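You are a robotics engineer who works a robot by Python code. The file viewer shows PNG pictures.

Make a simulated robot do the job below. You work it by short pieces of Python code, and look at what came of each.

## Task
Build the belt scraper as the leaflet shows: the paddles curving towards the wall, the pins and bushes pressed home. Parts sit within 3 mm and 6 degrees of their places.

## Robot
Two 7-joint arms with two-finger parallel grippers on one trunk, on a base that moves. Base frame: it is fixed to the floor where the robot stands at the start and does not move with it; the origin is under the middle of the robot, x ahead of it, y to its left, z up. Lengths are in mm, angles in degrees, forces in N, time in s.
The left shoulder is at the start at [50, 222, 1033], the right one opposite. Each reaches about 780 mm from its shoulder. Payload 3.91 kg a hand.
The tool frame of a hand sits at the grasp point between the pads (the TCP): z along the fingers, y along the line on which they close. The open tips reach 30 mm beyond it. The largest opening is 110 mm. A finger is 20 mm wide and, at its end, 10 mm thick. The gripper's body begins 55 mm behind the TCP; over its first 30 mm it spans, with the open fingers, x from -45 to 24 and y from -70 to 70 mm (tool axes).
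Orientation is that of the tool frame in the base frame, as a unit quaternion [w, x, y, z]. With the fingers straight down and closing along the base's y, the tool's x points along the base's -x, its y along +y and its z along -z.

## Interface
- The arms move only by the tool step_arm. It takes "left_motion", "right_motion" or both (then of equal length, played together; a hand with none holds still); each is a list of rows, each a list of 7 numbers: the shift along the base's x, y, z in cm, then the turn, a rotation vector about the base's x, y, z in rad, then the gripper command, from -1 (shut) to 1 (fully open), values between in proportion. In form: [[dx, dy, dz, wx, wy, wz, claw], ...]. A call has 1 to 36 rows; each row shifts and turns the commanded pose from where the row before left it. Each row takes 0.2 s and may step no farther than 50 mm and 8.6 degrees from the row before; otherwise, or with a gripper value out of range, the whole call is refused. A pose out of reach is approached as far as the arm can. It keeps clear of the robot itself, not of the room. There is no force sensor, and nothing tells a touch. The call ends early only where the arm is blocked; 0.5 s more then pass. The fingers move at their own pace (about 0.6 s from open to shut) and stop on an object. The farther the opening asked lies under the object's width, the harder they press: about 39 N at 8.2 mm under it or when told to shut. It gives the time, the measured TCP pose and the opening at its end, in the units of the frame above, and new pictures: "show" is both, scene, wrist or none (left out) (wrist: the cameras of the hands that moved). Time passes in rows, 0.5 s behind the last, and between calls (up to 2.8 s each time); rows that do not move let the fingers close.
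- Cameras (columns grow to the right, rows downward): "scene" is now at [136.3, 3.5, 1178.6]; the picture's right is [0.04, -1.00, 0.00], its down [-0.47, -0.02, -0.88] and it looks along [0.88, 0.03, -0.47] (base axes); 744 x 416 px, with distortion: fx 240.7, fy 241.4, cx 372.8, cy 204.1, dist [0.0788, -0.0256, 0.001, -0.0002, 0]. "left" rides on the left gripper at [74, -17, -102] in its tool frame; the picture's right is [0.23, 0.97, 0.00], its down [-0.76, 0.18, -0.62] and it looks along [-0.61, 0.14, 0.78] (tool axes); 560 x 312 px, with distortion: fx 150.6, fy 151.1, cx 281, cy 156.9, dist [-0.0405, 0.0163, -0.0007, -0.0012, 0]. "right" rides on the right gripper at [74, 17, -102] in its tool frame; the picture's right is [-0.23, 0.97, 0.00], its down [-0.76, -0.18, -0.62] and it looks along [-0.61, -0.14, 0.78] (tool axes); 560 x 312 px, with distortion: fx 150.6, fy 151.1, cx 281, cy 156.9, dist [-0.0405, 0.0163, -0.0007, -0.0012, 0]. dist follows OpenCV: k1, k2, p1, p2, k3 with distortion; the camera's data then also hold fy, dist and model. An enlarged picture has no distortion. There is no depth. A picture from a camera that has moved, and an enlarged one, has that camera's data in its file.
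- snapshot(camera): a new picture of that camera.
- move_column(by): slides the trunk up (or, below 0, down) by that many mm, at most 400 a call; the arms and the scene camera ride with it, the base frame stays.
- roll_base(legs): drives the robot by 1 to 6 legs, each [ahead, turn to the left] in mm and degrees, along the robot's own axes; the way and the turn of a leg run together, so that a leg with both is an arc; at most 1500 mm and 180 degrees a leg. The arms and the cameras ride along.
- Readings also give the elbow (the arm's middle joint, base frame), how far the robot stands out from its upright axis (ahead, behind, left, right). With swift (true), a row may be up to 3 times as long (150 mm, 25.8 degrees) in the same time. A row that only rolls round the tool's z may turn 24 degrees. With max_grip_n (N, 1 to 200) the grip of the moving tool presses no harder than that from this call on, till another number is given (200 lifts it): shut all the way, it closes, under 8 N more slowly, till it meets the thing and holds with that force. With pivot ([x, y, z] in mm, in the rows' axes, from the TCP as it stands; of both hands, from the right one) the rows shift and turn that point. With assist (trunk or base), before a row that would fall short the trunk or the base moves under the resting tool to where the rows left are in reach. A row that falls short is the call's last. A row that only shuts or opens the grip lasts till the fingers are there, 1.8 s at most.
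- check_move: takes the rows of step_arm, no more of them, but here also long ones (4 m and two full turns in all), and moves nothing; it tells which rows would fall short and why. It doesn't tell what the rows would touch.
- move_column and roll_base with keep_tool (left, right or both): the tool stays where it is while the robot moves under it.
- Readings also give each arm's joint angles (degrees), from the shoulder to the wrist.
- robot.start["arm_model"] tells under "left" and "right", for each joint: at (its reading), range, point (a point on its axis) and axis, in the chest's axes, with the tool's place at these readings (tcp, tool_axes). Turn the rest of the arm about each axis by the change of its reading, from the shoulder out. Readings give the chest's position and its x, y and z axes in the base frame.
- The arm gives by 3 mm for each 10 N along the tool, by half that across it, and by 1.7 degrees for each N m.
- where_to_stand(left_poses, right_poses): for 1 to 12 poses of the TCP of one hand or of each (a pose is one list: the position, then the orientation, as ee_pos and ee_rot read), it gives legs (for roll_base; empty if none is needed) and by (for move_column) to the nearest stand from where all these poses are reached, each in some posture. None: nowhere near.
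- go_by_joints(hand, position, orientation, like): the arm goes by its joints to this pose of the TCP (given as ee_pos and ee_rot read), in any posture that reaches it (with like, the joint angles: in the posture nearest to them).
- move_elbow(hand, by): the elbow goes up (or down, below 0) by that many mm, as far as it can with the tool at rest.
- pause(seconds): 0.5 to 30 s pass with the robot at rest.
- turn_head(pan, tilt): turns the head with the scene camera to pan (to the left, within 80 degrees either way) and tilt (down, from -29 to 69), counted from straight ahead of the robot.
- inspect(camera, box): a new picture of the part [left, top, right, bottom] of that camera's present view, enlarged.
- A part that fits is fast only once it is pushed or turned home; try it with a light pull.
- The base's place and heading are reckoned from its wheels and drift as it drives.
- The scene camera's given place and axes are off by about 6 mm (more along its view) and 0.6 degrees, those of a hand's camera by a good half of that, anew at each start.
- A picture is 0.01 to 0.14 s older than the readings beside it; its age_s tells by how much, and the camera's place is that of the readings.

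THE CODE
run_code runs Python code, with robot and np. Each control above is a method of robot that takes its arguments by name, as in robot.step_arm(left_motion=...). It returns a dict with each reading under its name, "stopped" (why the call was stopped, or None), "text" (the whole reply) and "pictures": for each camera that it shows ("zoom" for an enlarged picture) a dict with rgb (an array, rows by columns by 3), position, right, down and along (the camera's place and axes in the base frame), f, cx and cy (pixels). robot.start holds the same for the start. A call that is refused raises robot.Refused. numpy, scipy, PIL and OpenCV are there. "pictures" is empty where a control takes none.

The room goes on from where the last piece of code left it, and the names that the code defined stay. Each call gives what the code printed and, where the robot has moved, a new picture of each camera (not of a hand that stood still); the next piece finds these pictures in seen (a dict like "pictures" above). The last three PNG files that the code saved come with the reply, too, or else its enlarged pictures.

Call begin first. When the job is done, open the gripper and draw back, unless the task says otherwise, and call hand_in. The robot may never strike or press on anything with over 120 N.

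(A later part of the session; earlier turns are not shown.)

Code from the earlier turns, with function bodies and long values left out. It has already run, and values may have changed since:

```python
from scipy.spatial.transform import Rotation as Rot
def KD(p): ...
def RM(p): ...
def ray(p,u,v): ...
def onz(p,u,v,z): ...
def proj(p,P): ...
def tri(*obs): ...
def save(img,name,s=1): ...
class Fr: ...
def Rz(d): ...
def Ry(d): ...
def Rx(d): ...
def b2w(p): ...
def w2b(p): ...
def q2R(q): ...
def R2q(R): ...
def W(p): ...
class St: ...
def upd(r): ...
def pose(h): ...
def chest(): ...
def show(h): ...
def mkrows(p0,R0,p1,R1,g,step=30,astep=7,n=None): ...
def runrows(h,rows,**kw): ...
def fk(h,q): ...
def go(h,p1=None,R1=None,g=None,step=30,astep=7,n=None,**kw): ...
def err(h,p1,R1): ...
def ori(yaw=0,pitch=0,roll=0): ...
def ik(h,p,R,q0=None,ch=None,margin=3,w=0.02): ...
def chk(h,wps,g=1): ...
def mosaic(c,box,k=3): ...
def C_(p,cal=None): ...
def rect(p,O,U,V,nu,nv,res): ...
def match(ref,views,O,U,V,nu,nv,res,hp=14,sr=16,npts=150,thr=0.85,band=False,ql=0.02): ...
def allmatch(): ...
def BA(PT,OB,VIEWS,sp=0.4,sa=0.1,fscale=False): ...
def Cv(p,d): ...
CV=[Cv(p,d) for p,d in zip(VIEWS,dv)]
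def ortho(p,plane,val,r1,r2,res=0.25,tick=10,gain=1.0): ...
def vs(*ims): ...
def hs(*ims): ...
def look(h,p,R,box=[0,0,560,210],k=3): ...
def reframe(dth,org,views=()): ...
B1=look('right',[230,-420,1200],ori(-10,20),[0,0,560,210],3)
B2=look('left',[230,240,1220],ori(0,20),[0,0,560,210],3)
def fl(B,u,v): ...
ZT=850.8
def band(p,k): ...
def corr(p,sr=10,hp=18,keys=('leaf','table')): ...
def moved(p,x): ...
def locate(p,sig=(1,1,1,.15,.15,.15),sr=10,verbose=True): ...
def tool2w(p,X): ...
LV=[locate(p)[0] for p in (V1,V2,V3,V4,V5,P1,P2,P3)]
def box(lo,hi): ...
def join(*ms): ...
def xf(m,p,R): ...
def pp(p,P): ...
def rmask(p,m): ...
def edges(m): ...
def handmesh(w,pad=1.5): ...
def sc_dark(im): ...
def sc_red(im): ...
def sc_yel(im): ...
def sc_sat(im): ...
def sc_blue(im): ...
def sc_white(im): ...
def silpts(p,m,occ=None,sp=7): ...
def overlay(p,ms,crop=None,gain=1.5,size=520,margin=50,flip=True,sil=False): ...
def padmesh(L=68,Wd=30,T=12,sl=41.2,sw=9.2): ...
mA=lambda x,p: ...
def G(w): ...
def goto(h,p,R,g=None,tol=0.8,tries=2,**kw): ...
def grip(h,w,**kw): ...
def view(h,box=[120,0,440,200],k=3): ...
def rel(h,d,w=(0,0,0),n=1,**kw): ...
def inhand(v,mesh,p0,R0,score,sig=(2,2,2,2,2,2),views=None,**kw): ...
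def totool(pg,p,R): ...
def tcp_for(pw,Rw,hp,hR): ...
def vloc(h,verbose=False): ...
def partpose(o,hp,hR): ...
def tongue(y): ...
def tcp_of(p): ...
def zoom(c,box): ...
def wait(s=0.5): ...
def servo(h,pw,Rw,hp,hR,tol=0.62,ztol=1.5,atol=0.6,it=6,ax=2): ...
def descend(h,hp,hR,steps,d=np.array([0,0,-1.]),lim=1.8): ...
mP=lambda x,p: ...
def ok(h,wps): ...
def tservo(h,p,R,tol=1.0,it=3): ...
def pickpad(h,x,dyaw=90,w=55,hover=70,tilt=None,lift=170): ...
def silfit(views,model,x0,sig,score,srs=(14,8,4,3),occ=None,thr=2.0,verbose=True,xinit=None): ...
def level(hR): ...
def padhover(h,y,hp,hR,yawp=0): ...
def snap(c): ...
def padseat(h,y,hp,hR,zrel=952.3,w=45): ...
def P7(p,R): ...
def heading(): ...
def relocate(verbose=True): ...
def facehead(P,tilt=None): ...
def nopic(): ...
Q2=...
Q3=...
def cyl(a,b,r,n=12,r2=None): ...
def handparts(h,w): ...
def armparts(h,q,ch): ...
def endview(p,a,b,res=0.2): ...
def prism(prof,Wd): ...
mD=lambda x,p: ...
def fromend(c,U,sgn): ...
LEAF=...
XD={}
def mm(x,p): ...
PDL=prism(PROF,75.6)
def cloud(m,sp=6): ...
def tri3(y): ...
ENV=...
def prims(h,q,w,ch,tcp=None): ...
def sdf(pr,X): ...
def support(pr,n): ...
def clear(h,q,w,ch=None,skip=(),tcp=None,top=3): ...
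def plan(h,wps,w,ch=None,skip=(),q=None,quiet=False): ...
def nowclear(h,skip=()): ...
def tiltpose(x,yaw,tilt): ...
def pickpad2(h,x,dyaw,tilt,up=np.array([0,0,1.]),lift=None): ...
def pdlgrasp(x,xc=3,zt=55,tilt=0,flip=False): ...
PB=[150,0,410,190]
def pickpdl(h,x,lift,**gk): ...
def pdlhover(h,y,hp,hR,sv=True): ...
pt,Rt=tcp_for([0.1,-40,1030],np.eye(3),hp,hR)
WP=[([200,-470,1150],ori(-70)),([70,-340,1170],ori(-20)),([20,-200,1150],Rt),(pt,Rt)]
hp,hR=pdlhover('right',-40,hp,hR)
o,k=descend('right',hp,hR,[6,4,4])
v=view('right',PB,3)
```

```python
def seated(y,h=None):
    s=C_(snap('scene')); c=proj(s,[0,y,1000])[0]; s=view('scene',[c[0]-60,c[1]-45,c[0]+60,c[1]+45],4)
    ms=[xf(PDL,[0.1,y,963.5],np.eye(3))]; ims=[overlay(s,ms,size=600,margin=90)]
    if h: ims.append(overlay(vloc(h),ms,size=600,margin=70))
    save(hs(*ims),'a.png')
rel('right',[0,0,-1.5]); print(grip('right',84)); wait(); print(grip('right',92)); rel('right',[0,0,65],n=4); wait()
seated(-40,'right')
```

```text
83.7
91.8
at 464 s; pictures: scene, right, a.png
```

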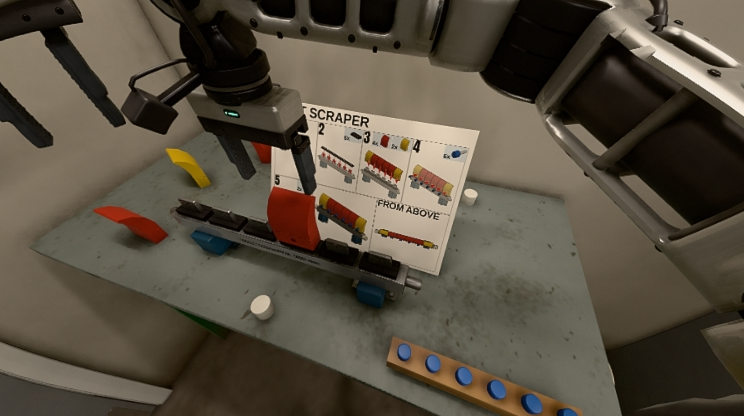

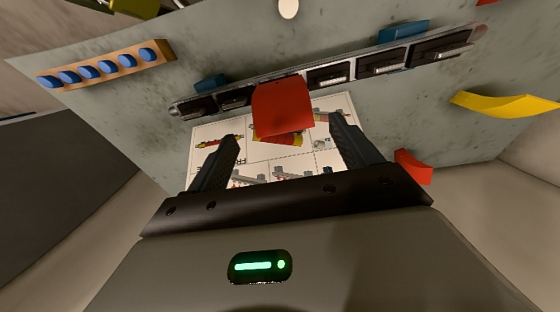

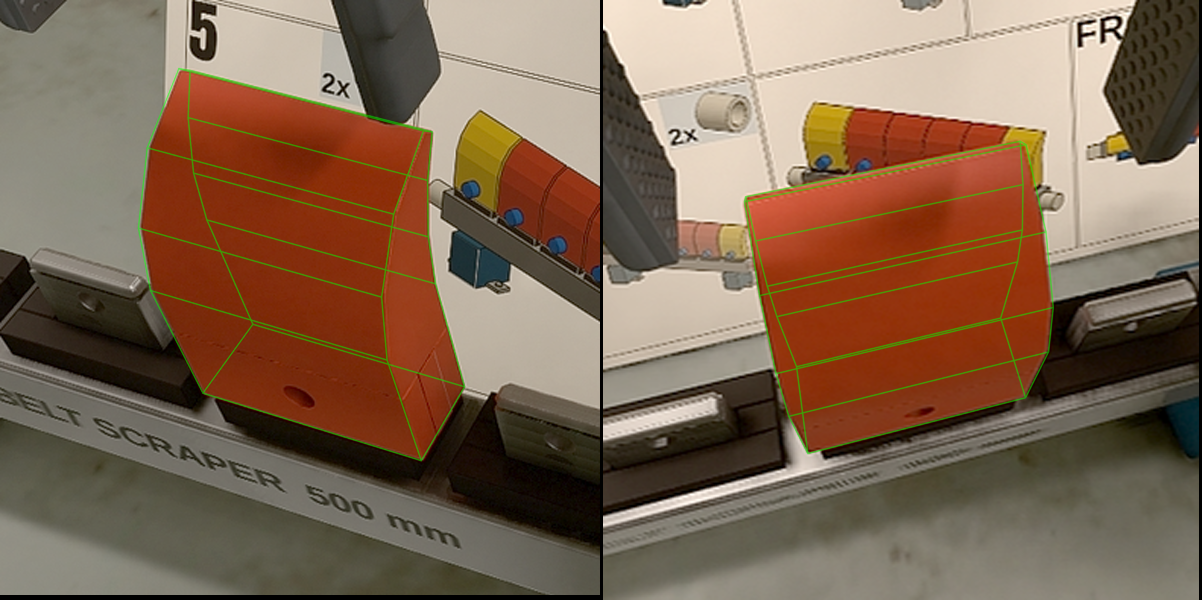

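```python
ENV['p-40']=cloud(xf(PDL,[0,-40,963.5],np.eye(3)))
mB=lambda x,p: cyl([x[0],x[1],ZT],[x[0],x[1],ZT+x[3]],x[2],24)
xb2=silfit([Q3,B1],mB,[320,-357,16,30],[5,5,3,5],sc_white,srs=(10,5,3))
xb1=silfit([LV[3],LV[5],CV[0],CV[14],CV[2]],mB,[-106,-3,16,30],[5,5,3,5],sc_white,srs=(20,10,5,3))
save(hs(overlay(Q3,[mB(xb2,0)],size=300),overlay(B1,[mB(xb2,0)],size=300),overlay(LV[3],[mB(xb1,0)],size=300),overlay(CV[0],[mB(xb1,0)],size=300)),'a.png')
P=np.array([xb2[0],xb2[1],ZT+8+30]);R=ori(-90,-15)
WP=[([40,-200,1190],ori(-20)),([200,-430,1190],ori(-60)),(P+[0,-40,200],R),(P+[0,0,90],R),(P,R)]
plan('right',WP,60,skip=('foot',)); print(ok('right',WP))
```

```text
fit [ 321.59 -355.53   17.09   29.6 ] n 78 med 0.3 bias -0.0 inl 0.96
fit [-105.26   -2.06   16.88   31.53] n 206 med 0.34 bias 0.06 inl 0.85
[  40. -200. 1190.] ik 0.0 [104.  31. -78. 109. -71. 104. -49.] elb [ 121. -466. 1303.] [(46, 'tip', 'p-40'), (118, 'tip', 'beam'), (144, 'elbow', 'leaf')]
[ 200. -430. 1190.] ik 0.0 [104.  71. -79. 102. -80. 113. -57.] elb [  61. -656. 1265.] [(62, 'tip', 'leaf'), (183, 'body', 'wall'), (256, 'tip', 'beam')]
[ 321.59 -395.53 1088.8 ] ik 0.0 [ 90.  62. -83.  73. -81.  87. -49.] elb [  91. -614. 1237.] [(32, 'body', 'wall'), (89, 'body', 'leaf'), (179, 'tip', 'bush2')]
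[ 321.59 -355.53  978.8 ] ik 0.0 [ 79.  56. -86.  71. -83.  73. -49.] elb [ 102. -588. 1200.] [(32, 'body', 'wall'), (64, 'body', 'leaf'), (67, 'tip', 'bush2')]
[ 321.59 -355.53  888.8 ] ik 0.0 [ 69.  51. -88.  63. -83.  62. -54.] elb [ 103. -569. 1164.] [(11, 'tip', 'bush2'), (32, 'body', 'wall'), (79, 'body', 'table')]
True
at 464 s; pictures: scene, a.png
```

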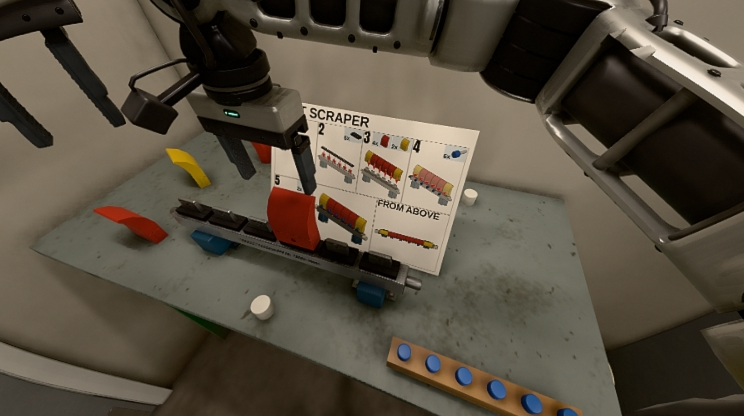

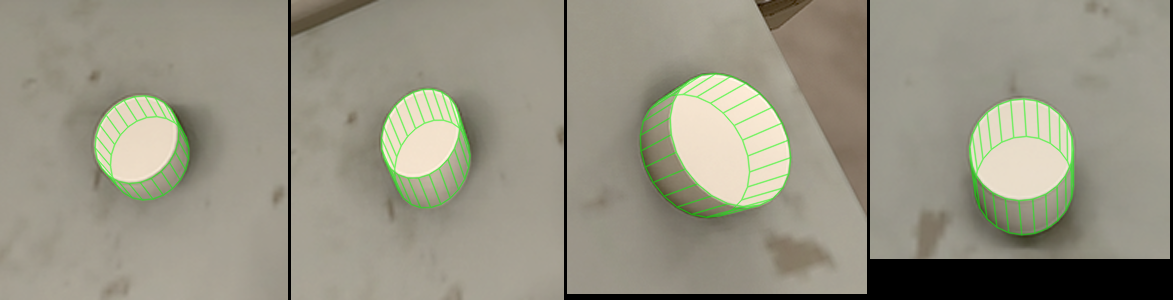

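```python
St.grip['right']=G(60)
def bushpose(x,R,zc=18): return np.array([x[0],x[1],ZT+zc])-R[:,2]*21
P=bushpose(xb2,R)
for w in WP[:4]: go('right',*w)
wait(); v=view('right',[160,0,400,180],3)
mB2=lambda x,p: cyl([x[0],x[1],ZT],[x[0],x[1],ZT+31],17,24)
x=silfit([v],mB2,xb2[:2],[5,5],sc_white); P=bushpose(x,R)
rel('right',P-v['tcp'][0],n=5); wait(); print(nowclear('right'))
zt=pose('right')[0][2]; grip('right',40); print(grip('right',0))
rel('right',[0,0,15],n=2); rel('right',[0,-30,100],n=5); wait()
v3=view('right',[190,60,370,190],4)
P2=bushpose([30,-420],R); assert ok('right',[(P2+[0,0,130],R),(P2,R)])
save(hs(overlay(v,[mB2(x,0)],size=400),v3['rgb'][::-1,::-1]),'a.png')
```

```text
fit [ 323.14 -355.26] n 33 med 0.25 bias 0.08 inl 0.76
[(10, 'tip', 'bush2'), (31, 'body', 'wall'), (40, 'tip', 'foot')]
32.5
right hand would fall short: row 1, 2 (row 1: joint 4 at its end (1 is at the shoulder); short by 16.0 mm and 0.0 degrees; another posture of the arm reaches the last pose; with assist the robot looks for a place from which the rows are in reach)
Traceback (most recent call last):
  File "code71", line 13, in <module>
    P2=bushpose([30,-420],R); assert ok('right',[(P2+[0,0,130],R),(P2,R)])
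                                     ~~^^^^^^^^^^^^^^^^^^^^^^^^^^^^^^^^^^^
AssertionError
at 478 s; pictures: scene, right, 1762_zoom.png, 1763_zoom.png, 1764_zoom.png
```

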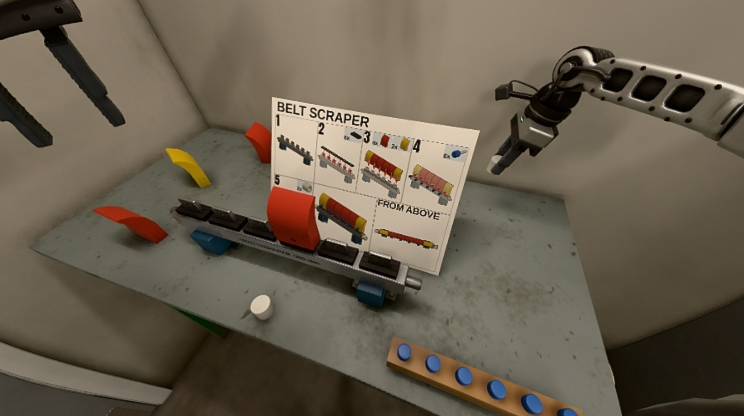

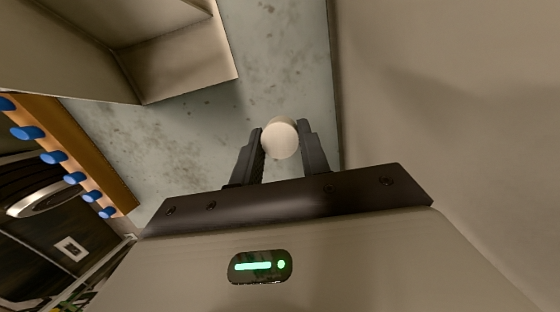

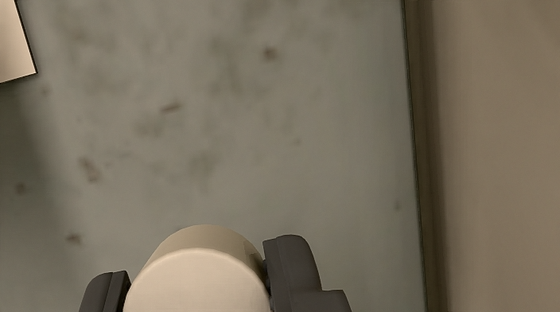

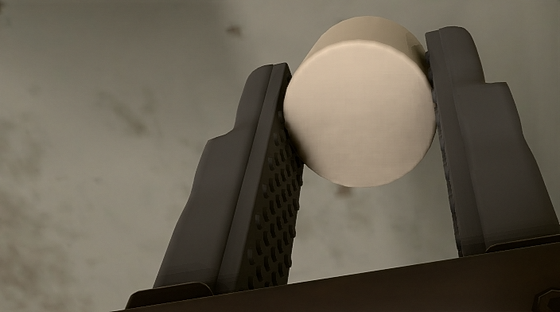

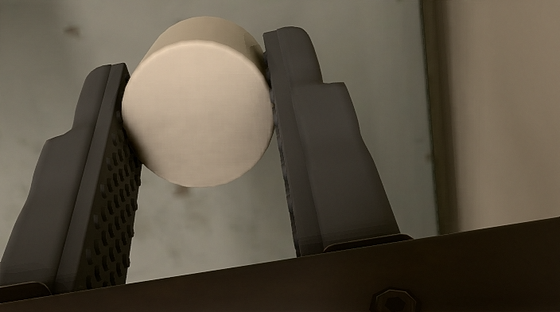

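```python
nopic()
P2=bushpose([85,-430],R); WP=[([250,-430,1010],R),(P2+[0,0,100],R),(P2,R)]
plan('right',WP,34,skip=('foot','bush2')); assert ok('right',WP)
go('right',*WP[0]); go('right',*WP[1]); wait()
p0=snap('right')['tcp'][0]; rel('right',P2+[0,0,10]-p0,n=5); wait()
p0=snap('right')['tcp'][0]; rel('right',[0,0,P2[2]-p0[2]-0.5],n=3); wait()
print(grip('right',55)); rel('right',[0,0,110],n=5); wait()
v=view('right',[160,0,400,180],3); xb2=silfit([v],mB2,[85,-430],[5,5],sc_white)
ENV['bush2']=cloud(mB2(xb2,0)); save(overlay(v,[mB2(xb2,0)],size=400),'a.png')
```

```text
[ 250. -430. 1010.] ik 0.0 [ 82.  77. -88.  96. -82.  74. -44.] elb [  43. -678. 1221.] [(54, 'body', 'wall'), (85, 'cam', 'leaf'), (195, 'body', 'table')]
[  85.   -435.44  989.08] ik 0.0 [ 77.  97. -92. 135. -94.  64. -24.] elb [ -40. -737. 1236.] [(52, 'cam', 'leaf'), (131, 'body', 'wall'), (197, 'body', 'table')]
[  85.   -435.44  889.08] ik 0.0 [  67.   88. -104.  126. -108.   47.  -21.] elb [  -5. -717. 1217.] [(66, 'cam', 'leaf'), (80, 'body', 'table'), (109, 'body', 'rack')]
54.7
fit [  84.05 -430.16] n 33 med 0.19 bias 0.04 inl 0.91
at 487 s; pictures: scene, right, n.png, a.png
```

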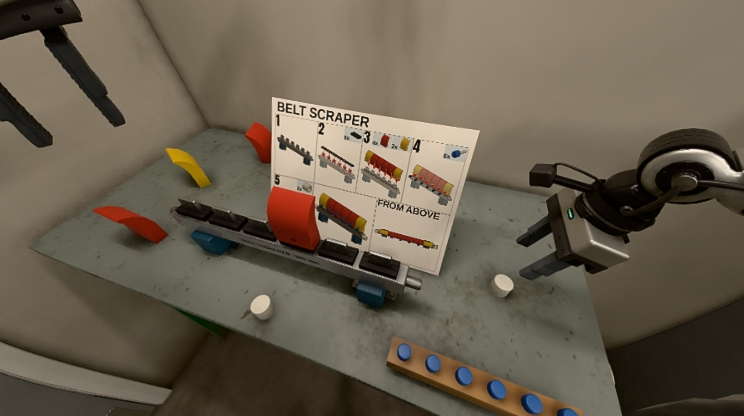

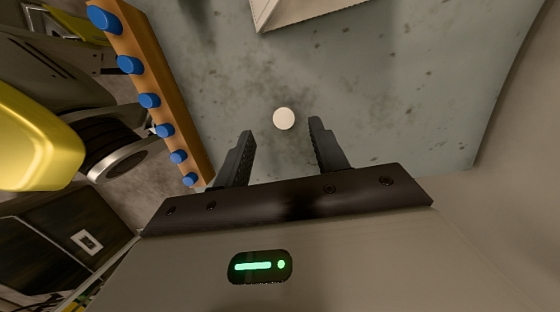

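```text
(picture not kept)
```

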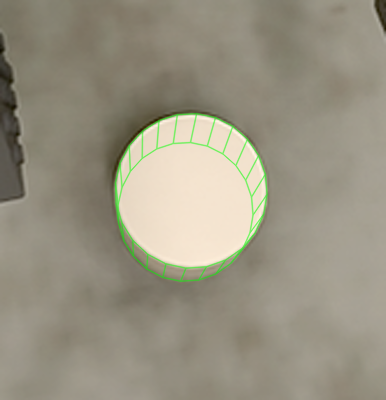

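```python
nopic()
go('right',[140,-420,1200],ori(-40)); go('right',[130,-300,1240],ori(0))
XD['yel2']=XD['yel2']+[1.5,0,0]; ENV['yel2']=cloud(mD(XD['yel2'],0))
def at(ch,h,wps,w,skip=('foot',)):
    q=St.r[h+'_joint angles']
    for p,R in wps:
        q,e,pts=ik(h,p,R,q,ch,margin=0.5); print('  ',np.round(p),'ik',round(e,1),q.round(),'elb',pts[3].round(),clear(h,q,w,ch,skip))
for y0 in(-160,-80,0):
  for zt,tilt in((60,0),(75,0),(75,-8)):
    ch=(np.array([-321,y0,1238.]),Rz(29)); P,R=pdlgrasp(XD['yel2'],xc=4,zt=zt,tilt=tilt); print(y0,zt,tilt)
    at(ch,'right',[(P+[0,0,270],R),(P+[0,0,50],R),(P,R)],92)
```

```text
-160 60 0
   [ 332.  -96. 1211.] ik 0.0 [ 107.   18.  -93.   29.  -84.  105. -155.] elb [ 108. -260. 1322.] [(22, 'carr', 'wall'), (108, 'tip', 'leaf'), (229, 'tip', 'yel2')]
   [332. -96. 991.] ik 0.0 [  86.   26.  -95.   45.  -88.   83. -147.] elb [ 126. -294. 1217.] [(9, 'cam', 'leaf'), (16, 'tip', 'yel2'), (22, 'carr', 'wall')]
   [332. -96. 941.] ik 0.0 [  81.   23.  -96.   40.  -88.   78. -150.] elb [ 121. -283. 1192.] [(5, 'fore', 'leaf'), (8, 'fing', 'yel2'), (22, 'carr', 'wall')]
-160 75 0
   [ 332.  -96. 1226.] ik 0.0 [ 108.   15.  -93.   23.  -85.  107. -158.] elb [ 102. -247. 1329.] [(22, 'carr', 'wall'), (118, 'tip', 'leaf'), (244, 'tip', 'yel2')]
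   [ 332.  -96. 1006.] ik 0.0 [  88.   26.  -95.   46.  -87.   84. -147.] elb [ 126. -296. 1224.] [(4, 'cam', 'leaf'), (22, 'carr', 'wall'), (28, 'tip', 'yel2')]
   [332. -96. 956.] ik 0.0 [  83.   24.  -96.   42.  -88.   79. -149.] elb [ 123. -287. 1200.] [(8, 'tip', 'yel2'), (16, 'fore', 'leaf'), (22, 'carr', 'wall')]
-160 75 -8
   [ 336.  -95. 1226.] ik 19.1 [ 108.    5.  -94.    2.  -85.  113. -169.] elb [  84. -199. 1326.] [(18, 'wrist', 'wall'), (107, 'tip', 'leaf'), (222, 'elbow', 'p-40')]
   [ 336.  -95. 1006.] ik 0.5 [  86.    6.  -95.    2.  -83.   93. -170.] elb [  95. -194. 1214.] [(-4, 'wrist', 'wall'), (26, 'tip', 'yel2'), (28, 'cam', 'leaf')]
   [336. -95. 956.] ik 3.5 [  81.   10.  -95.   11.  -83.   87. -165.] elb [ 102. -215. 1191.] [(-1, 'wrist', 'wall'), (8, 'tip', 'yel2'), (12, 'fore', 'leaf')]
-80 60 0
   [ 332.  -96. 1211.] ik 0.0 [ 108.   35.  -92.   49.  -85.  107. -152.] elb [ 117. -270. 1317.] [(22, 'carr', 'wall'), (108, 'tip', 'leaf'), (229, 'tip', 'yel2')]
   [332. -96. 991.] ik 0.0 [  86.   41.  -96.   60.  -88.   82. -148.] elb [ 125. -293. 1221.] [(9, 'cam', 'leaf'), (16, 'tip', 'yel2'), (22, 'carr', 'wall')]
   [332. -96. 941.] ik 0.0 [  81.   39.  -96.   56.  -89.   76. -149.] elb [ 124. -284. 1199.] [(8, 'fore', 'leaf'), (8, 'tip', 'yel2'), (22, 'carr', 'wall')]
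-80 75 0
   [ 332.  -96. 1226.] ik 0.0 [ 110.   34.  -91.   46.  -85.  108. -153.] elb [ 116. -263. 1324.] [(22, 'carr', 'wall'), (118, 'tip', 'leaf'), (233, 'upper', 'beam')]
   [ 332.  -96. 1006.] ik 0.0 [  88.   41.  -95.   60.  -88.   84. -148.] elb [ 125. -294. 1227.] [(4, 'cam', 'leaf'), (22, 'carr', 'wall'), (28, 'tip', 'yel2')]
   [332. -96. 956.] ik 0.0 [  83.   40.  -96.   57.  -89.   78. -149.] elb [ 125. -287. 1205.] [(8, 'tip', 'yel2'), (19, 'fore', 'leaf'), (22, 'carr', 'wall')]
-80 75 -8
   [ 336.  -95. 1226.] ik 0.0 [ 109.   22.  -96.   22.  -82.  114. -166.] elb [ 110. -202. 1329.] [(-5, 'wrist', 'wall'), (119, 'tip', 'leaf'), (218, 'upper', 'p-40')]
   [ 336.  -95. 1006.] ik 0.0 [  88.   34.  -97.   44.  -82.   90. -156.] elb [ 128. -255. 1227.] [(-7, 'wrist', 'wall'), (27, 'tip', 'yel2'), (28, 'cam', 'leaf')]
   [336. -95. 956.] ik 0.0 [  83.   32.  -97.   40.  -82.   85. -158.] elb [ 126. -245. 1202.] [(-6, 'wrist', 'wall'), (8, 'tip', 'yel2'), (20, 'fore', 'leaf')]
0 60 0
   [ 332.  -96. 1211.] ik 0.0 [ 110.   48.  -91.   58.  -86.  108. -156.] elb [ 108. -253. 1310.] [(22, 'carr', 'wall'), (108, 'tip', 'leaf'), (200, 'upper', 'p-40')]
   [332. -96. 991.] ik 0.0 [  87.   53.  -96.   67.  -88.   81. -153.] elb [ 110. -274. 1224.] [(9, 'cam', 'leaf'), (16, 'tip', 'yel2'), (22, 'carr', 'wall')]
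   [332. -96. 941.] ik 0.0 [  81.   51.  -97.   64.  -89.   75. -154.] elb [ 111. -266. 1205.] [(8, 'tip', 'yel2'), (9, 'fore', 'leaf'), (22, 'carr', 'wall')]
0 75 0
   [ 332.  -96. 1226.] ik 0.0 [ 111.   46.  -91.   55.  -86.  110. -157.] elb [ 108. -248. 1316.] [(22, 'carr', 'wall'), (118, 'tip', 'leaf'), (201, 'upper', 'p-40')]
   [ 332.  -96. 1006.] ik 0.0 [  88.   54.  -96.   68.  -88.   83. -152.] elb [ 109. -276. 1230.] [(4, 'cam', 'leaf'), (22, 'carr', 'wall'), (28, 'tip', 'yel2')]
   [332. -96. 956.] ik 0.0 [  83.   52.  -97.   65.  -89.   77. -153.] elb [ 110. -269. 1211.] [(8, 'tip', 'yel2'), (19, 'fore', 'leaf'), (22, 'carr', 'wall')]
0 75 -8
   [ 336.  -95. 1226.] ik 0.0 [ 112.   38.  -99.   39.  -81.  114. -165.] elb [ 112. -206. 1328.] [(-5, 'wrist', 'wall'), (119, 'tip', 'leaf'), (197, 'upper', 'p-40')]
   [ 336.  -95. 1006.] ik 0.0 [  90.   46. -101.   54.  -81.   89. -159.] elb [ 120. -241. 1235.] [(-6, 'wrist', 'wall'), (27, 'tip', 'yel2'), (28, 'cam', 'leaf')]
   [336. -95. 956.] ik 0.0 [  84.   45. -101.   51.  -81.   83. -161.] elb [ 121. -232. 1212.] [(-6, 'wrist', 'wall'), (8, 'tip', 'yel2'), (25, 'fore', 'leaf')]
at 491 s; pictures: scene, right, n.png
```

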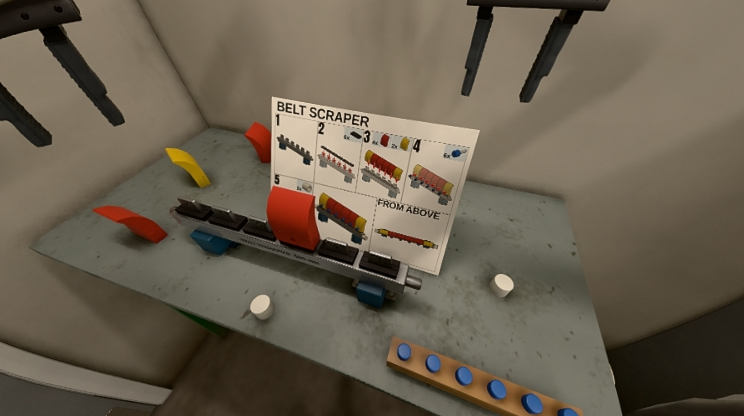

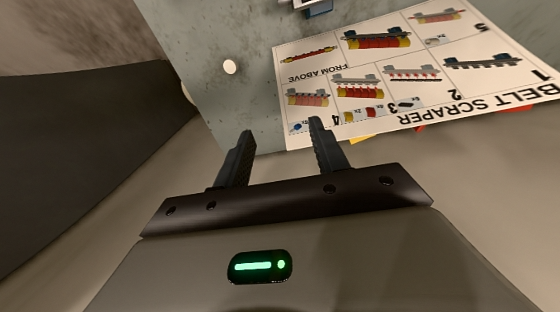

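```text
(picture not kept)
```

```python
print('wall at floor',onz(Q3,*fl(Q3,1120,387),0),onz(B1,*fl(B1,1100,445),0),tri((Q3,*fl(Q3,1120,387)),(B1,*fl(B1,1100,445))))
print('corner line',[onz(B2,*fl(B2,u,v),z) for u,v,z in((519,298,851),)], tri((B2,*fl(B2,519,296)),(LV[7],*fl(LV[7],617,92))))
# the room's corner is a vertical line: cut the vertical planes through it from two cameras
def vplane(p,u,v): o,d=ray(p,u,v); n=np.array([-d[1],d[0]]); n/=np.linalg.norm(n); return n,n@o[:2]
L=[vplane(B2,*fl(B2,452,150)),vplane(LV[7],*fl(LV[7],614,40)),vplane(B2,*fl(B2,395,2))]
print([np.linalg.solve(np.array([L[i][0],L[1][0]]),[L[i][1],L[1][1]]) for i in(0,2)])
save(hs(overlay(Q2,[LEAF],size=600),overlay(Q3,[LEAF],size=600)),'a.png')
ch=(np.array([-321,-100,1238.]),Rz(-29))
for k,gk in(('yel2',dict(xc=4,zt=70)),('red4',dict(xc=6,zt=81)),('red4',dict(xc=6,zt=81,tilt=-8)),('red2',dict(xc=6,zt=81)),('yel1',dict(xc=6,zt=81))):
    P,R=pdlgrasp(XD[k],**gk); print(k); q=np.array(St.r['left_joint angles']); q[6]=-140+(XD[k][2]%360)
    for p in(P+[0,0,270],P+[0,0,50],P):
        q,e,pts=ik('left',p,R,q,ch,margin=0.5); print('  ',np.round(p),'ik',round(e,1),q.round(),'elb',pts[3].round(),clear('left',q,88,ch,('foot',k)))
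```

```text
wall at floor [  423.34 -1179.73     0.  ] [  417.3  -1186.26     0.  ] (array([  427.85, -1207.17,   -39.73]), [4.0, 4.0])
corner line [array([404.27, 604.74, 851.  ])] (array([429.49, 638.66, 813.98]), [0.9, 0.9])
[array([415.55, 627.62]), array([422.86, 632.26])]
yel2
   [ 332.  -96. 1221.] ik 0.0 [ 116.   31. -111.   45.  -69.  101. -124.] elb [ 107.   74. 1349.] [(23, 'wrist', 'wall'), (115, 'tip', 'leaf'), (193, 'upper', 'p-40')]
   [ 332.  -96. 1001.] ik 0.0 [  97.   37. -115.   59.  -74.   75. -118.] elb [ 127.   95. 1259.] [(8, 'cam', 'leaf'), (22, 'wrist', 'wall'), (112, 'tip', 'red4')]
   [332. -96. 951.] ik 0.0 [  91.   36. -116.   55.  -74.   70. -119.] elb [ 128.   86. 1234.] [(22, 'wrist', 'wall'), (29, 'fore', 'leaf'), (105, 'fing', 'red4')]
red4
   [ 334.  101. 1232.] ik 0.0 [ 125.   56. -113.   55.  -78.  107.   92.] elb [  78.  204. 1336.] [(15, 'body', 'wall'), (105, 'tip', 'leaf'), (207, 'upper', 'p-40')]
   [ 334.  101. 1012.] ik 0.0 [ 103.   64. -118.   69.  -79.   77.   97.] elb [  82.  229. 1262.] [(15, 'body', 'wall'), (39, 'body', 'leaf'), (131, 'tip', 'yel2')]
   [334. 101. 962.] ik 0.0 [  97.   63. -119.   66.  -77.   70.   96.] elb [  88.  220. 1246.] [(15, 'body', 'wall'), (40, 'fore', 'leaf'), (114, 'carr', 'yel2')]
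red4
   [ 332.   98. 1232.] ik 0.0 [ 127.   56. -114.   62.  -84.  106.   96.] elb [  77.  204. 1339.] [(19, 'body', 'wall'), (104, 'tip', 'leaf'), (208, 'upper', 'p-40')]
   [ 332.   98. 1012.] ik 0.0 [ 105.   63. -121.   74.  -86.   78.  104.] elb [  85.  224. 1267.] [(19, 'body', 'wall'), (31, 'body', 'leaf'), (131, 'tip', 'yel2')]
   [332.  98. 962.] ik 0.0 [  98.   61. -122.   71.  -86.   70.  105.] elb [  91.  215. 1251.] [(19, 'body', 'wall'), (32, 'fore', 'leaf'), (100, 'carr', 'yel2')]
red2
   [ 322.  293. 1232.] ik 0.0 [ 135.   65. -124.   35.  -86.  108.  -81.] elb [  53.  247. 1329.] [(27, 'body', 'wall'), (188, 'tip', 'leaf'), (210, 'upper', 'p-40')]
   [ 322.  293. 1012.] ik 0.0 [ 113.   77. -131.   53.  -74.   78.  -74.] elb [  39.  282. 1257.] [(27, 'body', 'wall'), (149, 'body', 'leaf'), (155, 'tip', 'yel1')]
   [322. 293. 962.] ik 0.0 [ 103.   74. -133.   50.  -67.   69.  -76.] elb [  50.  272. 1245.] [(27, 'body', 'wall'), (141, 'tip', 'yel1'), (143, 'tip', 'red4')]
yel1
   [ 153.  408. 1232.] ik 74.8 [ 170.   76. -146.   26. -102.  114.  -61.] elb [  -3.  305. 1317.] [(71, 'body', 'lwall'), (95, 'cam', 'wall'), (212, 'upper', 'p-40')]
   [ 153.  408. 1012.] ik 0.0 [ 150.  124. -114.   82. -127.  113.  -44.] elb [-105.  328. 1102.] [(83, 'elbow', 'red1'), (122, 'carr', 'lwall'), (125, 'elbow', 'beam')]
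   [153. 408. 962.] ik 0.0 [ 151.  128. -119.   80. -128.  106.  -45.] elb [-114.  321. 1086.] [(71, 'elbow', 'red1'), (111, 'elbow', 'beam'), (122, 'carr', 'lwall')]
at 491 s; pictures: a.png
```

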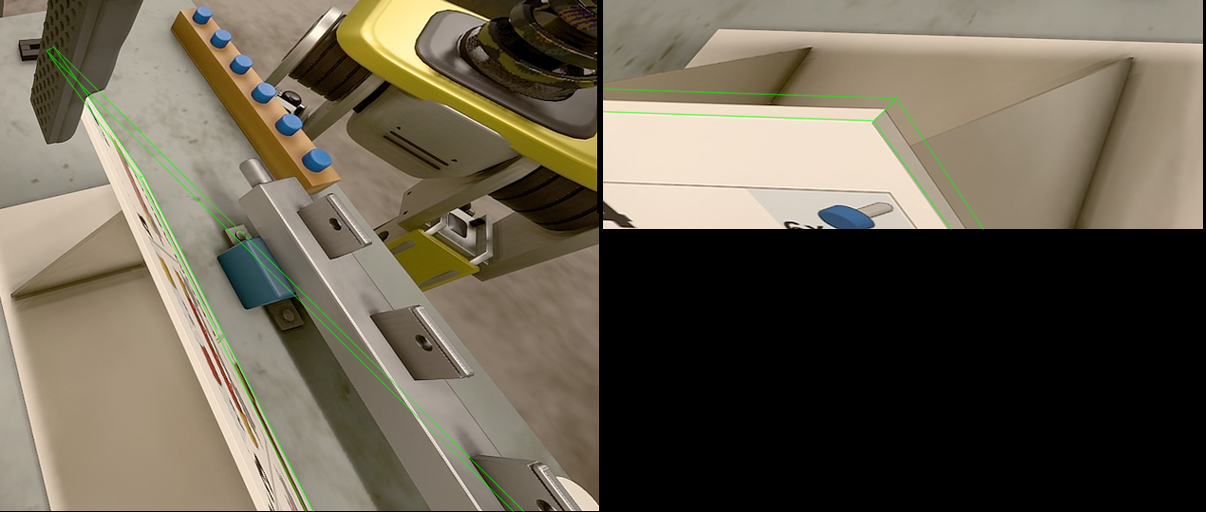

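```python
nopic()
import types
def clear(h,q,w,ch=None,skip=(),tcp=None,top=3):
    out={}
    for pr in prims(h,q,w,ch or chest(),tcp):
        ds={k:sdf(pr,X).min() for k,X in ENV.items() if k not in skip}
        ds['wall']=419-support(pr,[1,0,0]); ds['lwall']=615-support(pr,[0,1,0])
        if pr[0] not in('tip','fing') and support(pr,[1,0,0])>-150: ds['table']=-support(pr,[0,0,-1])-ZT
        for k,d in ds.items():
            if k not in out or d<out[k][0]: out[k]=(d,pr[0])
    return sorted([(round(float(d)),n,k) for k,(d,n) in out.items()])[:top]
show('left');show('right')
r=upd(robot.roll_base(legs=[[-95,0],[0,61],[292,0],[0,-119]])); print(chest()[0],heading(),r['stopped'])
facehead([100,-100,950]); relocate()
```

```text
left pos [ -84.46   80.52 1239.  ] z [ 0.01  0.   -1.  ] y [-0.86  0.52 -0.01] w 44.9 q [129.8, 49.6, -102.6, 104.0, -61.1, 101.1, -95.5] elb [-344.39  186.75 1361.3 ]
right pos [ 129.4  -300.35 1241.  ] z [ 0.    0.01 -1.  ] y [-0.    1.    0.01] w 54.7 q [117.2, 50.1, -86.4, 103.3, -66.5, 108.9, -93.2] elb [  94.59 -568.78 1327.1 ]
[-403.18  -51.3  1235.2 ] -27.719677561695708 None
locate n 250 res 0.09 cam [-2.56  0.38 -0.08  0.02  0.04 -0.08] tcp 
locate n 280 res 0.08 cam [-0.13 -0.   -0.2   0.02  0.02  0.  ] tcp 
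chest [-405.93  -50.95 1235.2 ] heading -27.8
at 504 s; pictures: scene, right, left, n.png
```

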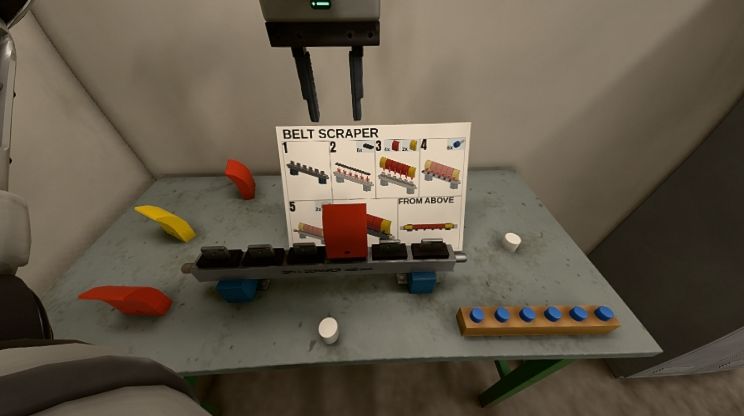

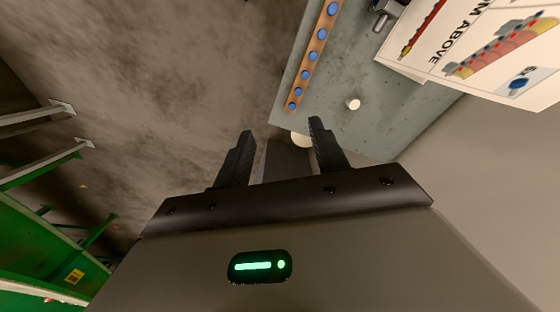

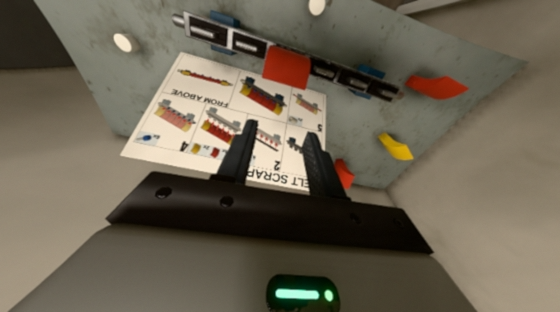

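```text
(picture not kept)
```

```python
GK=dict(xc=6,zt=82)
P,R=pdlgrasp(XD['red1'],**GK)
WP=[([30,250,1200],ori(90)),(P+[0,0,90],R),(P,R)]
plan('left',WP,96,skip=('foot',)); assert ok('left',WP)
St.grip['left']=G(96)
go('left',*WP[0]); go('left',*WP[1])
hp,hR=pickpdl('left',XD['red1'],[[0,0,100]],**GK); ENV.pop('red1')
for i in range(2):
    wait(3); v=view('left',PB,3); inhand(v,PDL,hp,hR,sc_sat,sig=(2,2,2,.7,2,1.5),srs=(10,5,3))
```

```text
[  30.  250. 1200.] ik 79.8 [ 170.   86. -145.  106.  -78.  114.  -42.] elb [-101.  374. 1263.] [(111, 'tip', 'leaf'), (168, 'tip', 'beam'), (179, 'elbow', 'lwall')]
[ -41.67  364.1  1052.8 ] ik 103.6 [ 98. 135. -91. 121. -92.  97.   8.] elb [-324.  412. 1208.] [(72, 'tip', 'red1'), (79, 'tip', 'beam'), (145, 'elbow', 'lwall')]
[-41.67 364.1  962.8 ] ik 0.0 [ 100.  135. -110.  118. -102.   82.    8.] elb [-324.  410. 1195.] [(10, 'tip', 'red1'), (30, 'fing', 'beam'), (123, 'cam', 'yel1')]
left hand would fall short: row 1, 2, 3 (row 1: joint 1, 6 at its end (1 is at the shoulder); short by 99.0 mm and 29.0 degrees; another posture of the arm reaches the last pose; with assist the robot looks for a place from which the rows are in reach)
Traceback (most recent call last):
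  File "code76", line 5, in <module>
    plan('left',WP,96,skip=('foot',)); assert ok('left',WP)
                                              ~~^^^^^^^^^^^
AssertionError
at 504 s; pictures: scene
```

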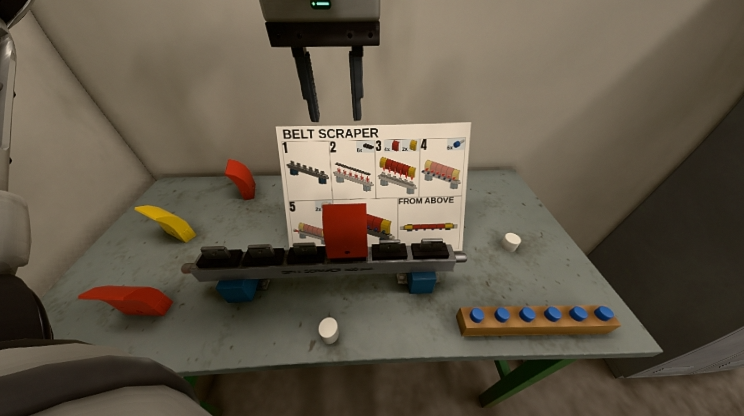

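```python
nopic()
r=upd(robot.roll_base(legs=[[97,0]])); facehead([100,-100,950]); relocate()
GK=dict(xc=5,zt=72)
P,R=pdlgrasp(XD['yel2'],**GK); print(P)
R0_=ori(5)
WP=[([290,-95,1215],R0_),([344,-95,1160],R0_),([344,-95,1000],R0_),(P+[2,0,25],R),(P,R)]
plan('left',WP,92,skip=('foot','yel2')); print(ok('left',WP))
```

```text
locate n 221 res 0.1 cam [ 0.78 -0.95 -0.27  0.01  0.01 -0.09] tcp 
locate n 246 res 0.1 cam [-0.06  0.01 -0.28  0.01  0.    0.  ] tcp 
chest [-318.42  -96.98 1234.5 ] heading -27.8
[333.05 -95.43 952.8 ]
[ 290.  -95. 1215.] ik 0.0 [ 118.   37. -107.   63.  -71.  100. -123.] elb [ 103.  117. 1346.] [(70, 'wrist', 'wall'), (88, 'tip', 'leaf'), (198, 'upper', 'p-40')]
[ 344.  -95. 1160.] ik 0.0 [ 109.   31. -108.   46.  -73.   96. -134.] elb [ 116.   79. 1316.] [(16, 'wrist', 'wall'), (108, 'tip', 'leaf'), (179, 'upper', 'p-40')]
[ 344.  -95. 1000.] ik 0.0 [  94.   33. -111.   52.  -76.   78. -131.] elb [ 127.   87. 1246.] [(16, 'cam', 'leaf'), (16, 'wrist', 'wall'), (106, 'tip', 'red4')]
[335.05 -95.43 977.8 ] ik 0.0 [  93.   34. -112.   55.  -76.   75. -119.] elb [ 127.   92. 1239.] [(22, 'cam', 'leaf'), (24, 'carr', 'wall'), (105, 'fing', 'red4')]
[333.05 -95.43 952.8 ] ik 0.0 [  90.   34. -112.   54.  -76.   72. -119.] elb [ 127.   89. 1227.] [(26, 'carr', 'wall'), (27, 'fore', 'leaf'), (102, 'fing', 'red4')]
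True
at 507 s; pictures: scene, right, left, n.png
```

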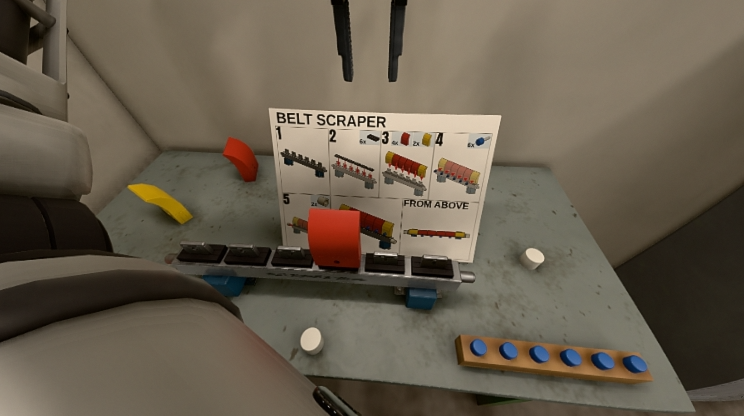

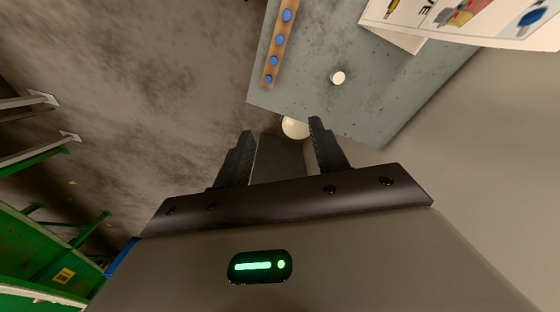

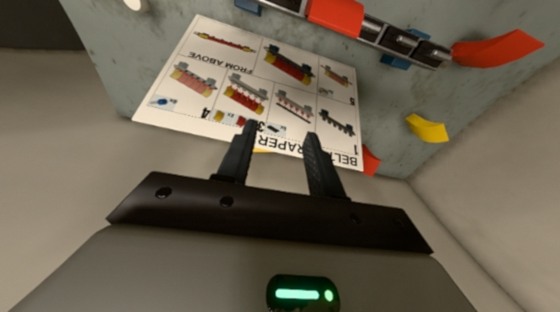

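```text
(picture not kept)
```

```python
St.grip['left']=G(88)
WP=[([290,-95,1215],R),([338,-95,1160],R),([339,-95,1080],R)]
for w in WP:
    go('left',*w,step=20); wait(); c=nowclear('left',('foot',)); print(c,snap('left')['tcp'][0]); assert c[0][0]>10
v=view('left',[60,0,500,200],2.4); o,_=locate(v)
x=silfit([v],mD,XD['yel2'],[5,5,5],sc_sat,srs=(20,10,5,3))
s=view('scene',[250,20,520,200],3)
ms=[xf(m,*v['tcp']) for m in handparts('left',88)]+armparts('left',St.r['left_joint angles'],chest())[:2]
save(hs(overlay(v,[mD(x,0)],size=600,margin=200),overlay(s,[join(*ms)],size=700)),'a.png')
```

```text
[(69, 'body', 'wall'), (82, 'tip', 'leaf'), (198, 'upper', 'p-40')] [ 290.97  -94.61 1214.03]
[(23, 'wrist', 'wall'), (91, 'tip', 'leaf'), (178, 'tip', 'yel2')] [ 335.83  -93.79 1159.25]
[(21, 'wrist', 'wall'), (62, 'cam', 'leaf'), (97, 'tip', 'yel2')] [ 339.14  -94.73 1079.  ]
locate n 59 res 0.11 cam [-1.23  0.84 -1.15  0.1   0.02 -0.04] tcp [-1.25  0.97 -1.11]
fit [327.33 -98.59  14.97] n 58 med 0.12 bias -0.07 inl 0.91
at 513 s; pictures: scene, left, a.png
```

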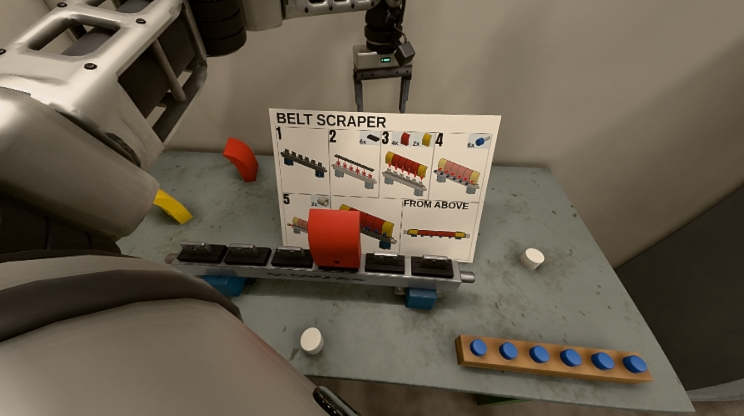

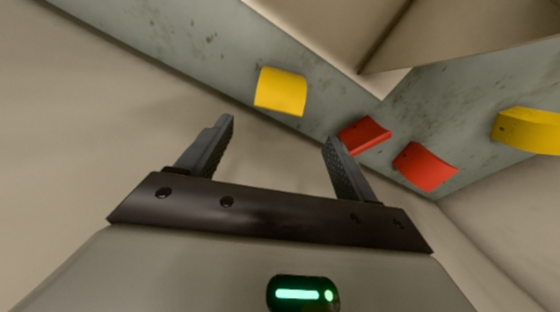

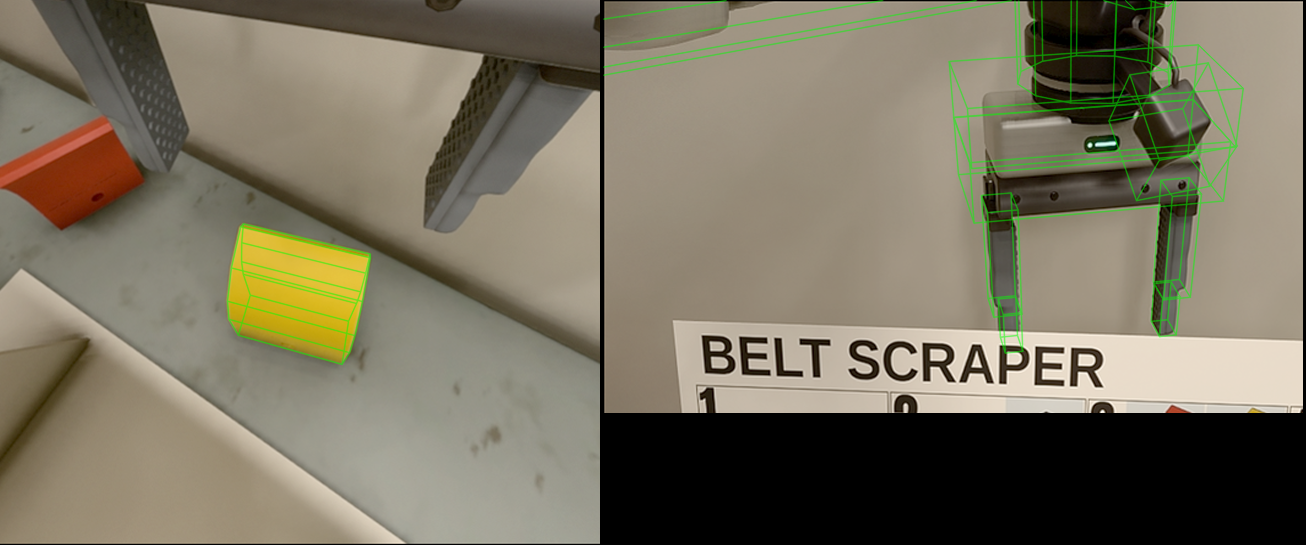

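```python
XD['yel2']=x
go('left',[340,-95,1000],R,step=15); wait(); c=nowclear('left',('foot',)); print(c); assert c[0][0]>8
hp,hR=pickpdl('left',XD['yel2'],[[8,0,20],[0,0,100]],**GK); ENV.pop('yel2'); print(nowclear('left'))
pt,Rt=tcp_for([0.1,-200,1030],np.eye(3),hp,hR)
WP=[([335,-95,1200],R),([300,-100,1255],ori(15,8)),([150,-150,1260],ori(10,8)),([20,-210,1220],Rt),(pt,Rt),(pt-[0,0,66],Rt)]
plan('left',WP,76,skip=('foot',)); print(ok('left',WP))
```

```text
[(17, 'cam', 'leaf'), (18, 'body', 'wall'), (19, 'tip', 'yel2')]
fit [325.91 -97.88  15.06] n 90 med 0.51 bias -0.51 inl 0.87
[(5, 'tip', 'yel2'), (21, 'cam', 'leaf'), (29, 'body', 'wall')]
fit [327.25 -98.28  14.94] n 139 med 0.31 bias -0.17 inl 0.92
[(5, 'tip', 'yel2'), (28, 'fore', 'leaf'), (28, 'wrist', 'wall')]
fit [326.6  -98.21  15.02] n 153 med 0.19 bias 0.11 inl 0.99
tcp [332.25 -96.35 952.59] aim [332.08 -96.99 952.8 ]
grip 75.4
fit [-0.06  0.37  0.47  0.04  0.08 -0.01] n 125 med 0.09 bias -0.0 inl 0.98
[  5.94   0.4  102.26]
[(21, 'wrist', 'wall'), (67, 'cam', 'leaf'), (158, 'tip', 'red4')]
[ 335.  -95. 1200.] ik 0.0 [ 114.   30. -109.   46.  -71.  100. -123.] elb [ 111.   78. 1335.] [(22, 'wrist', 'wall'), (90, 'fing', 'leaf'), (173, 'upper', 'p-40')]
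[ 300. -100. 1255.] ik 0.0 [ 123.   34. -110.   61.  -73.  100. -113.] elb [  94.  106. 1369.] [(46, 'body', 'wall'), (111, 'tip', 'leaf'), (196, 'upper', 'p-40')]
[ 150. -150. 1260.] ik 0.0 [ 131.   36. -104.   93.  -65.   99.  -88.] elb [  76.  125. 1394.] [(94, 'body', 'wall'), (115, 'tip', 'leaf'), (204, 'upper', 'p-40')]
[  20. -210. 1220.] ik 0.0 [128.  26. -99. 106. -55.  90. -75.] elb [  77.   73. 1400.] [(130, 'tip', 'leaf'), (182, 'tip', 'p-40'), (241, 'upper', 'beam')]
[   5.84 -200.11 1132.27] ik 0.0 [ 122.   27. -105.  117.  -65.   78.  -68.] elb [  94.   71. 1373.] [(84, 'tip', 'p-40'), (110, 'tip', 'beam'), (169, 'tip', 'leaf')]
[   5.84 -200.11 1066.27] ik 0.0 [ 116.   25. -111.  120.  -74.   71.  -64.] elb [ 106.   56. 1346.] [(46, 'tip', 'beam'), (68, 'fing', 'p-40'), (136, 'tip', 'leaf')]
True
at 524 s; pictures: scene, left, a.png
```

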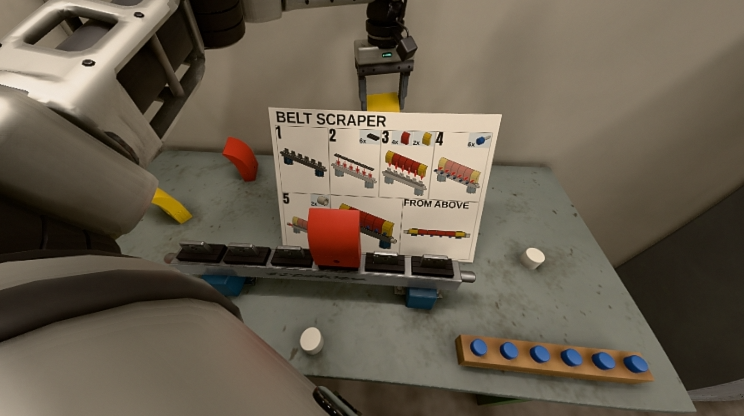

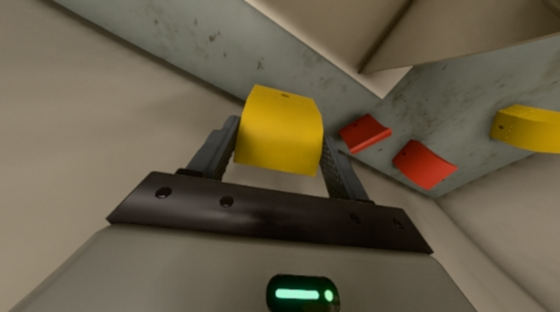

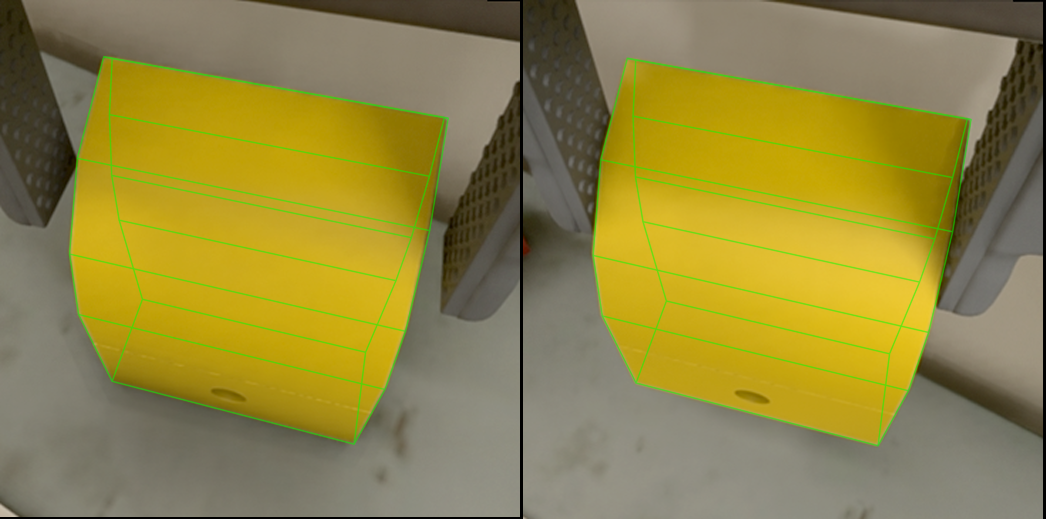

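```python
WP=[([335,-95,1200],R),([300,-100,1258],ori(15,3)),([150,-150,1260],ori(10,3)),([20,-210,1220],Rt)]
assert ok('left',WP)
for w in WP: go('left',*w,step=25)
hp,hR=pdlhover('left',-200,hp,hR)
```

```text
fit [ 0.59  0.37  0.69 -0.1   0.86 -0.21] n 123 med 0.22 bias -0.0 inl 0.97
[  6.53   0.78 102.94]
 servo e [  1.21  -1.35 -27.79] a [-0.15 -1.3  -0.18]
 servo e [-0.02  0.25  1.19] a [0.22 0.23 0.37]
 servo e [-0.14  0.27 -6.92] a [0.22 0.23 0.35]
 servo e [-0.26  0.31 -0.36] a [0.2  0.24 0.36]
at 535 s; pictures: scene, left, a.png
```

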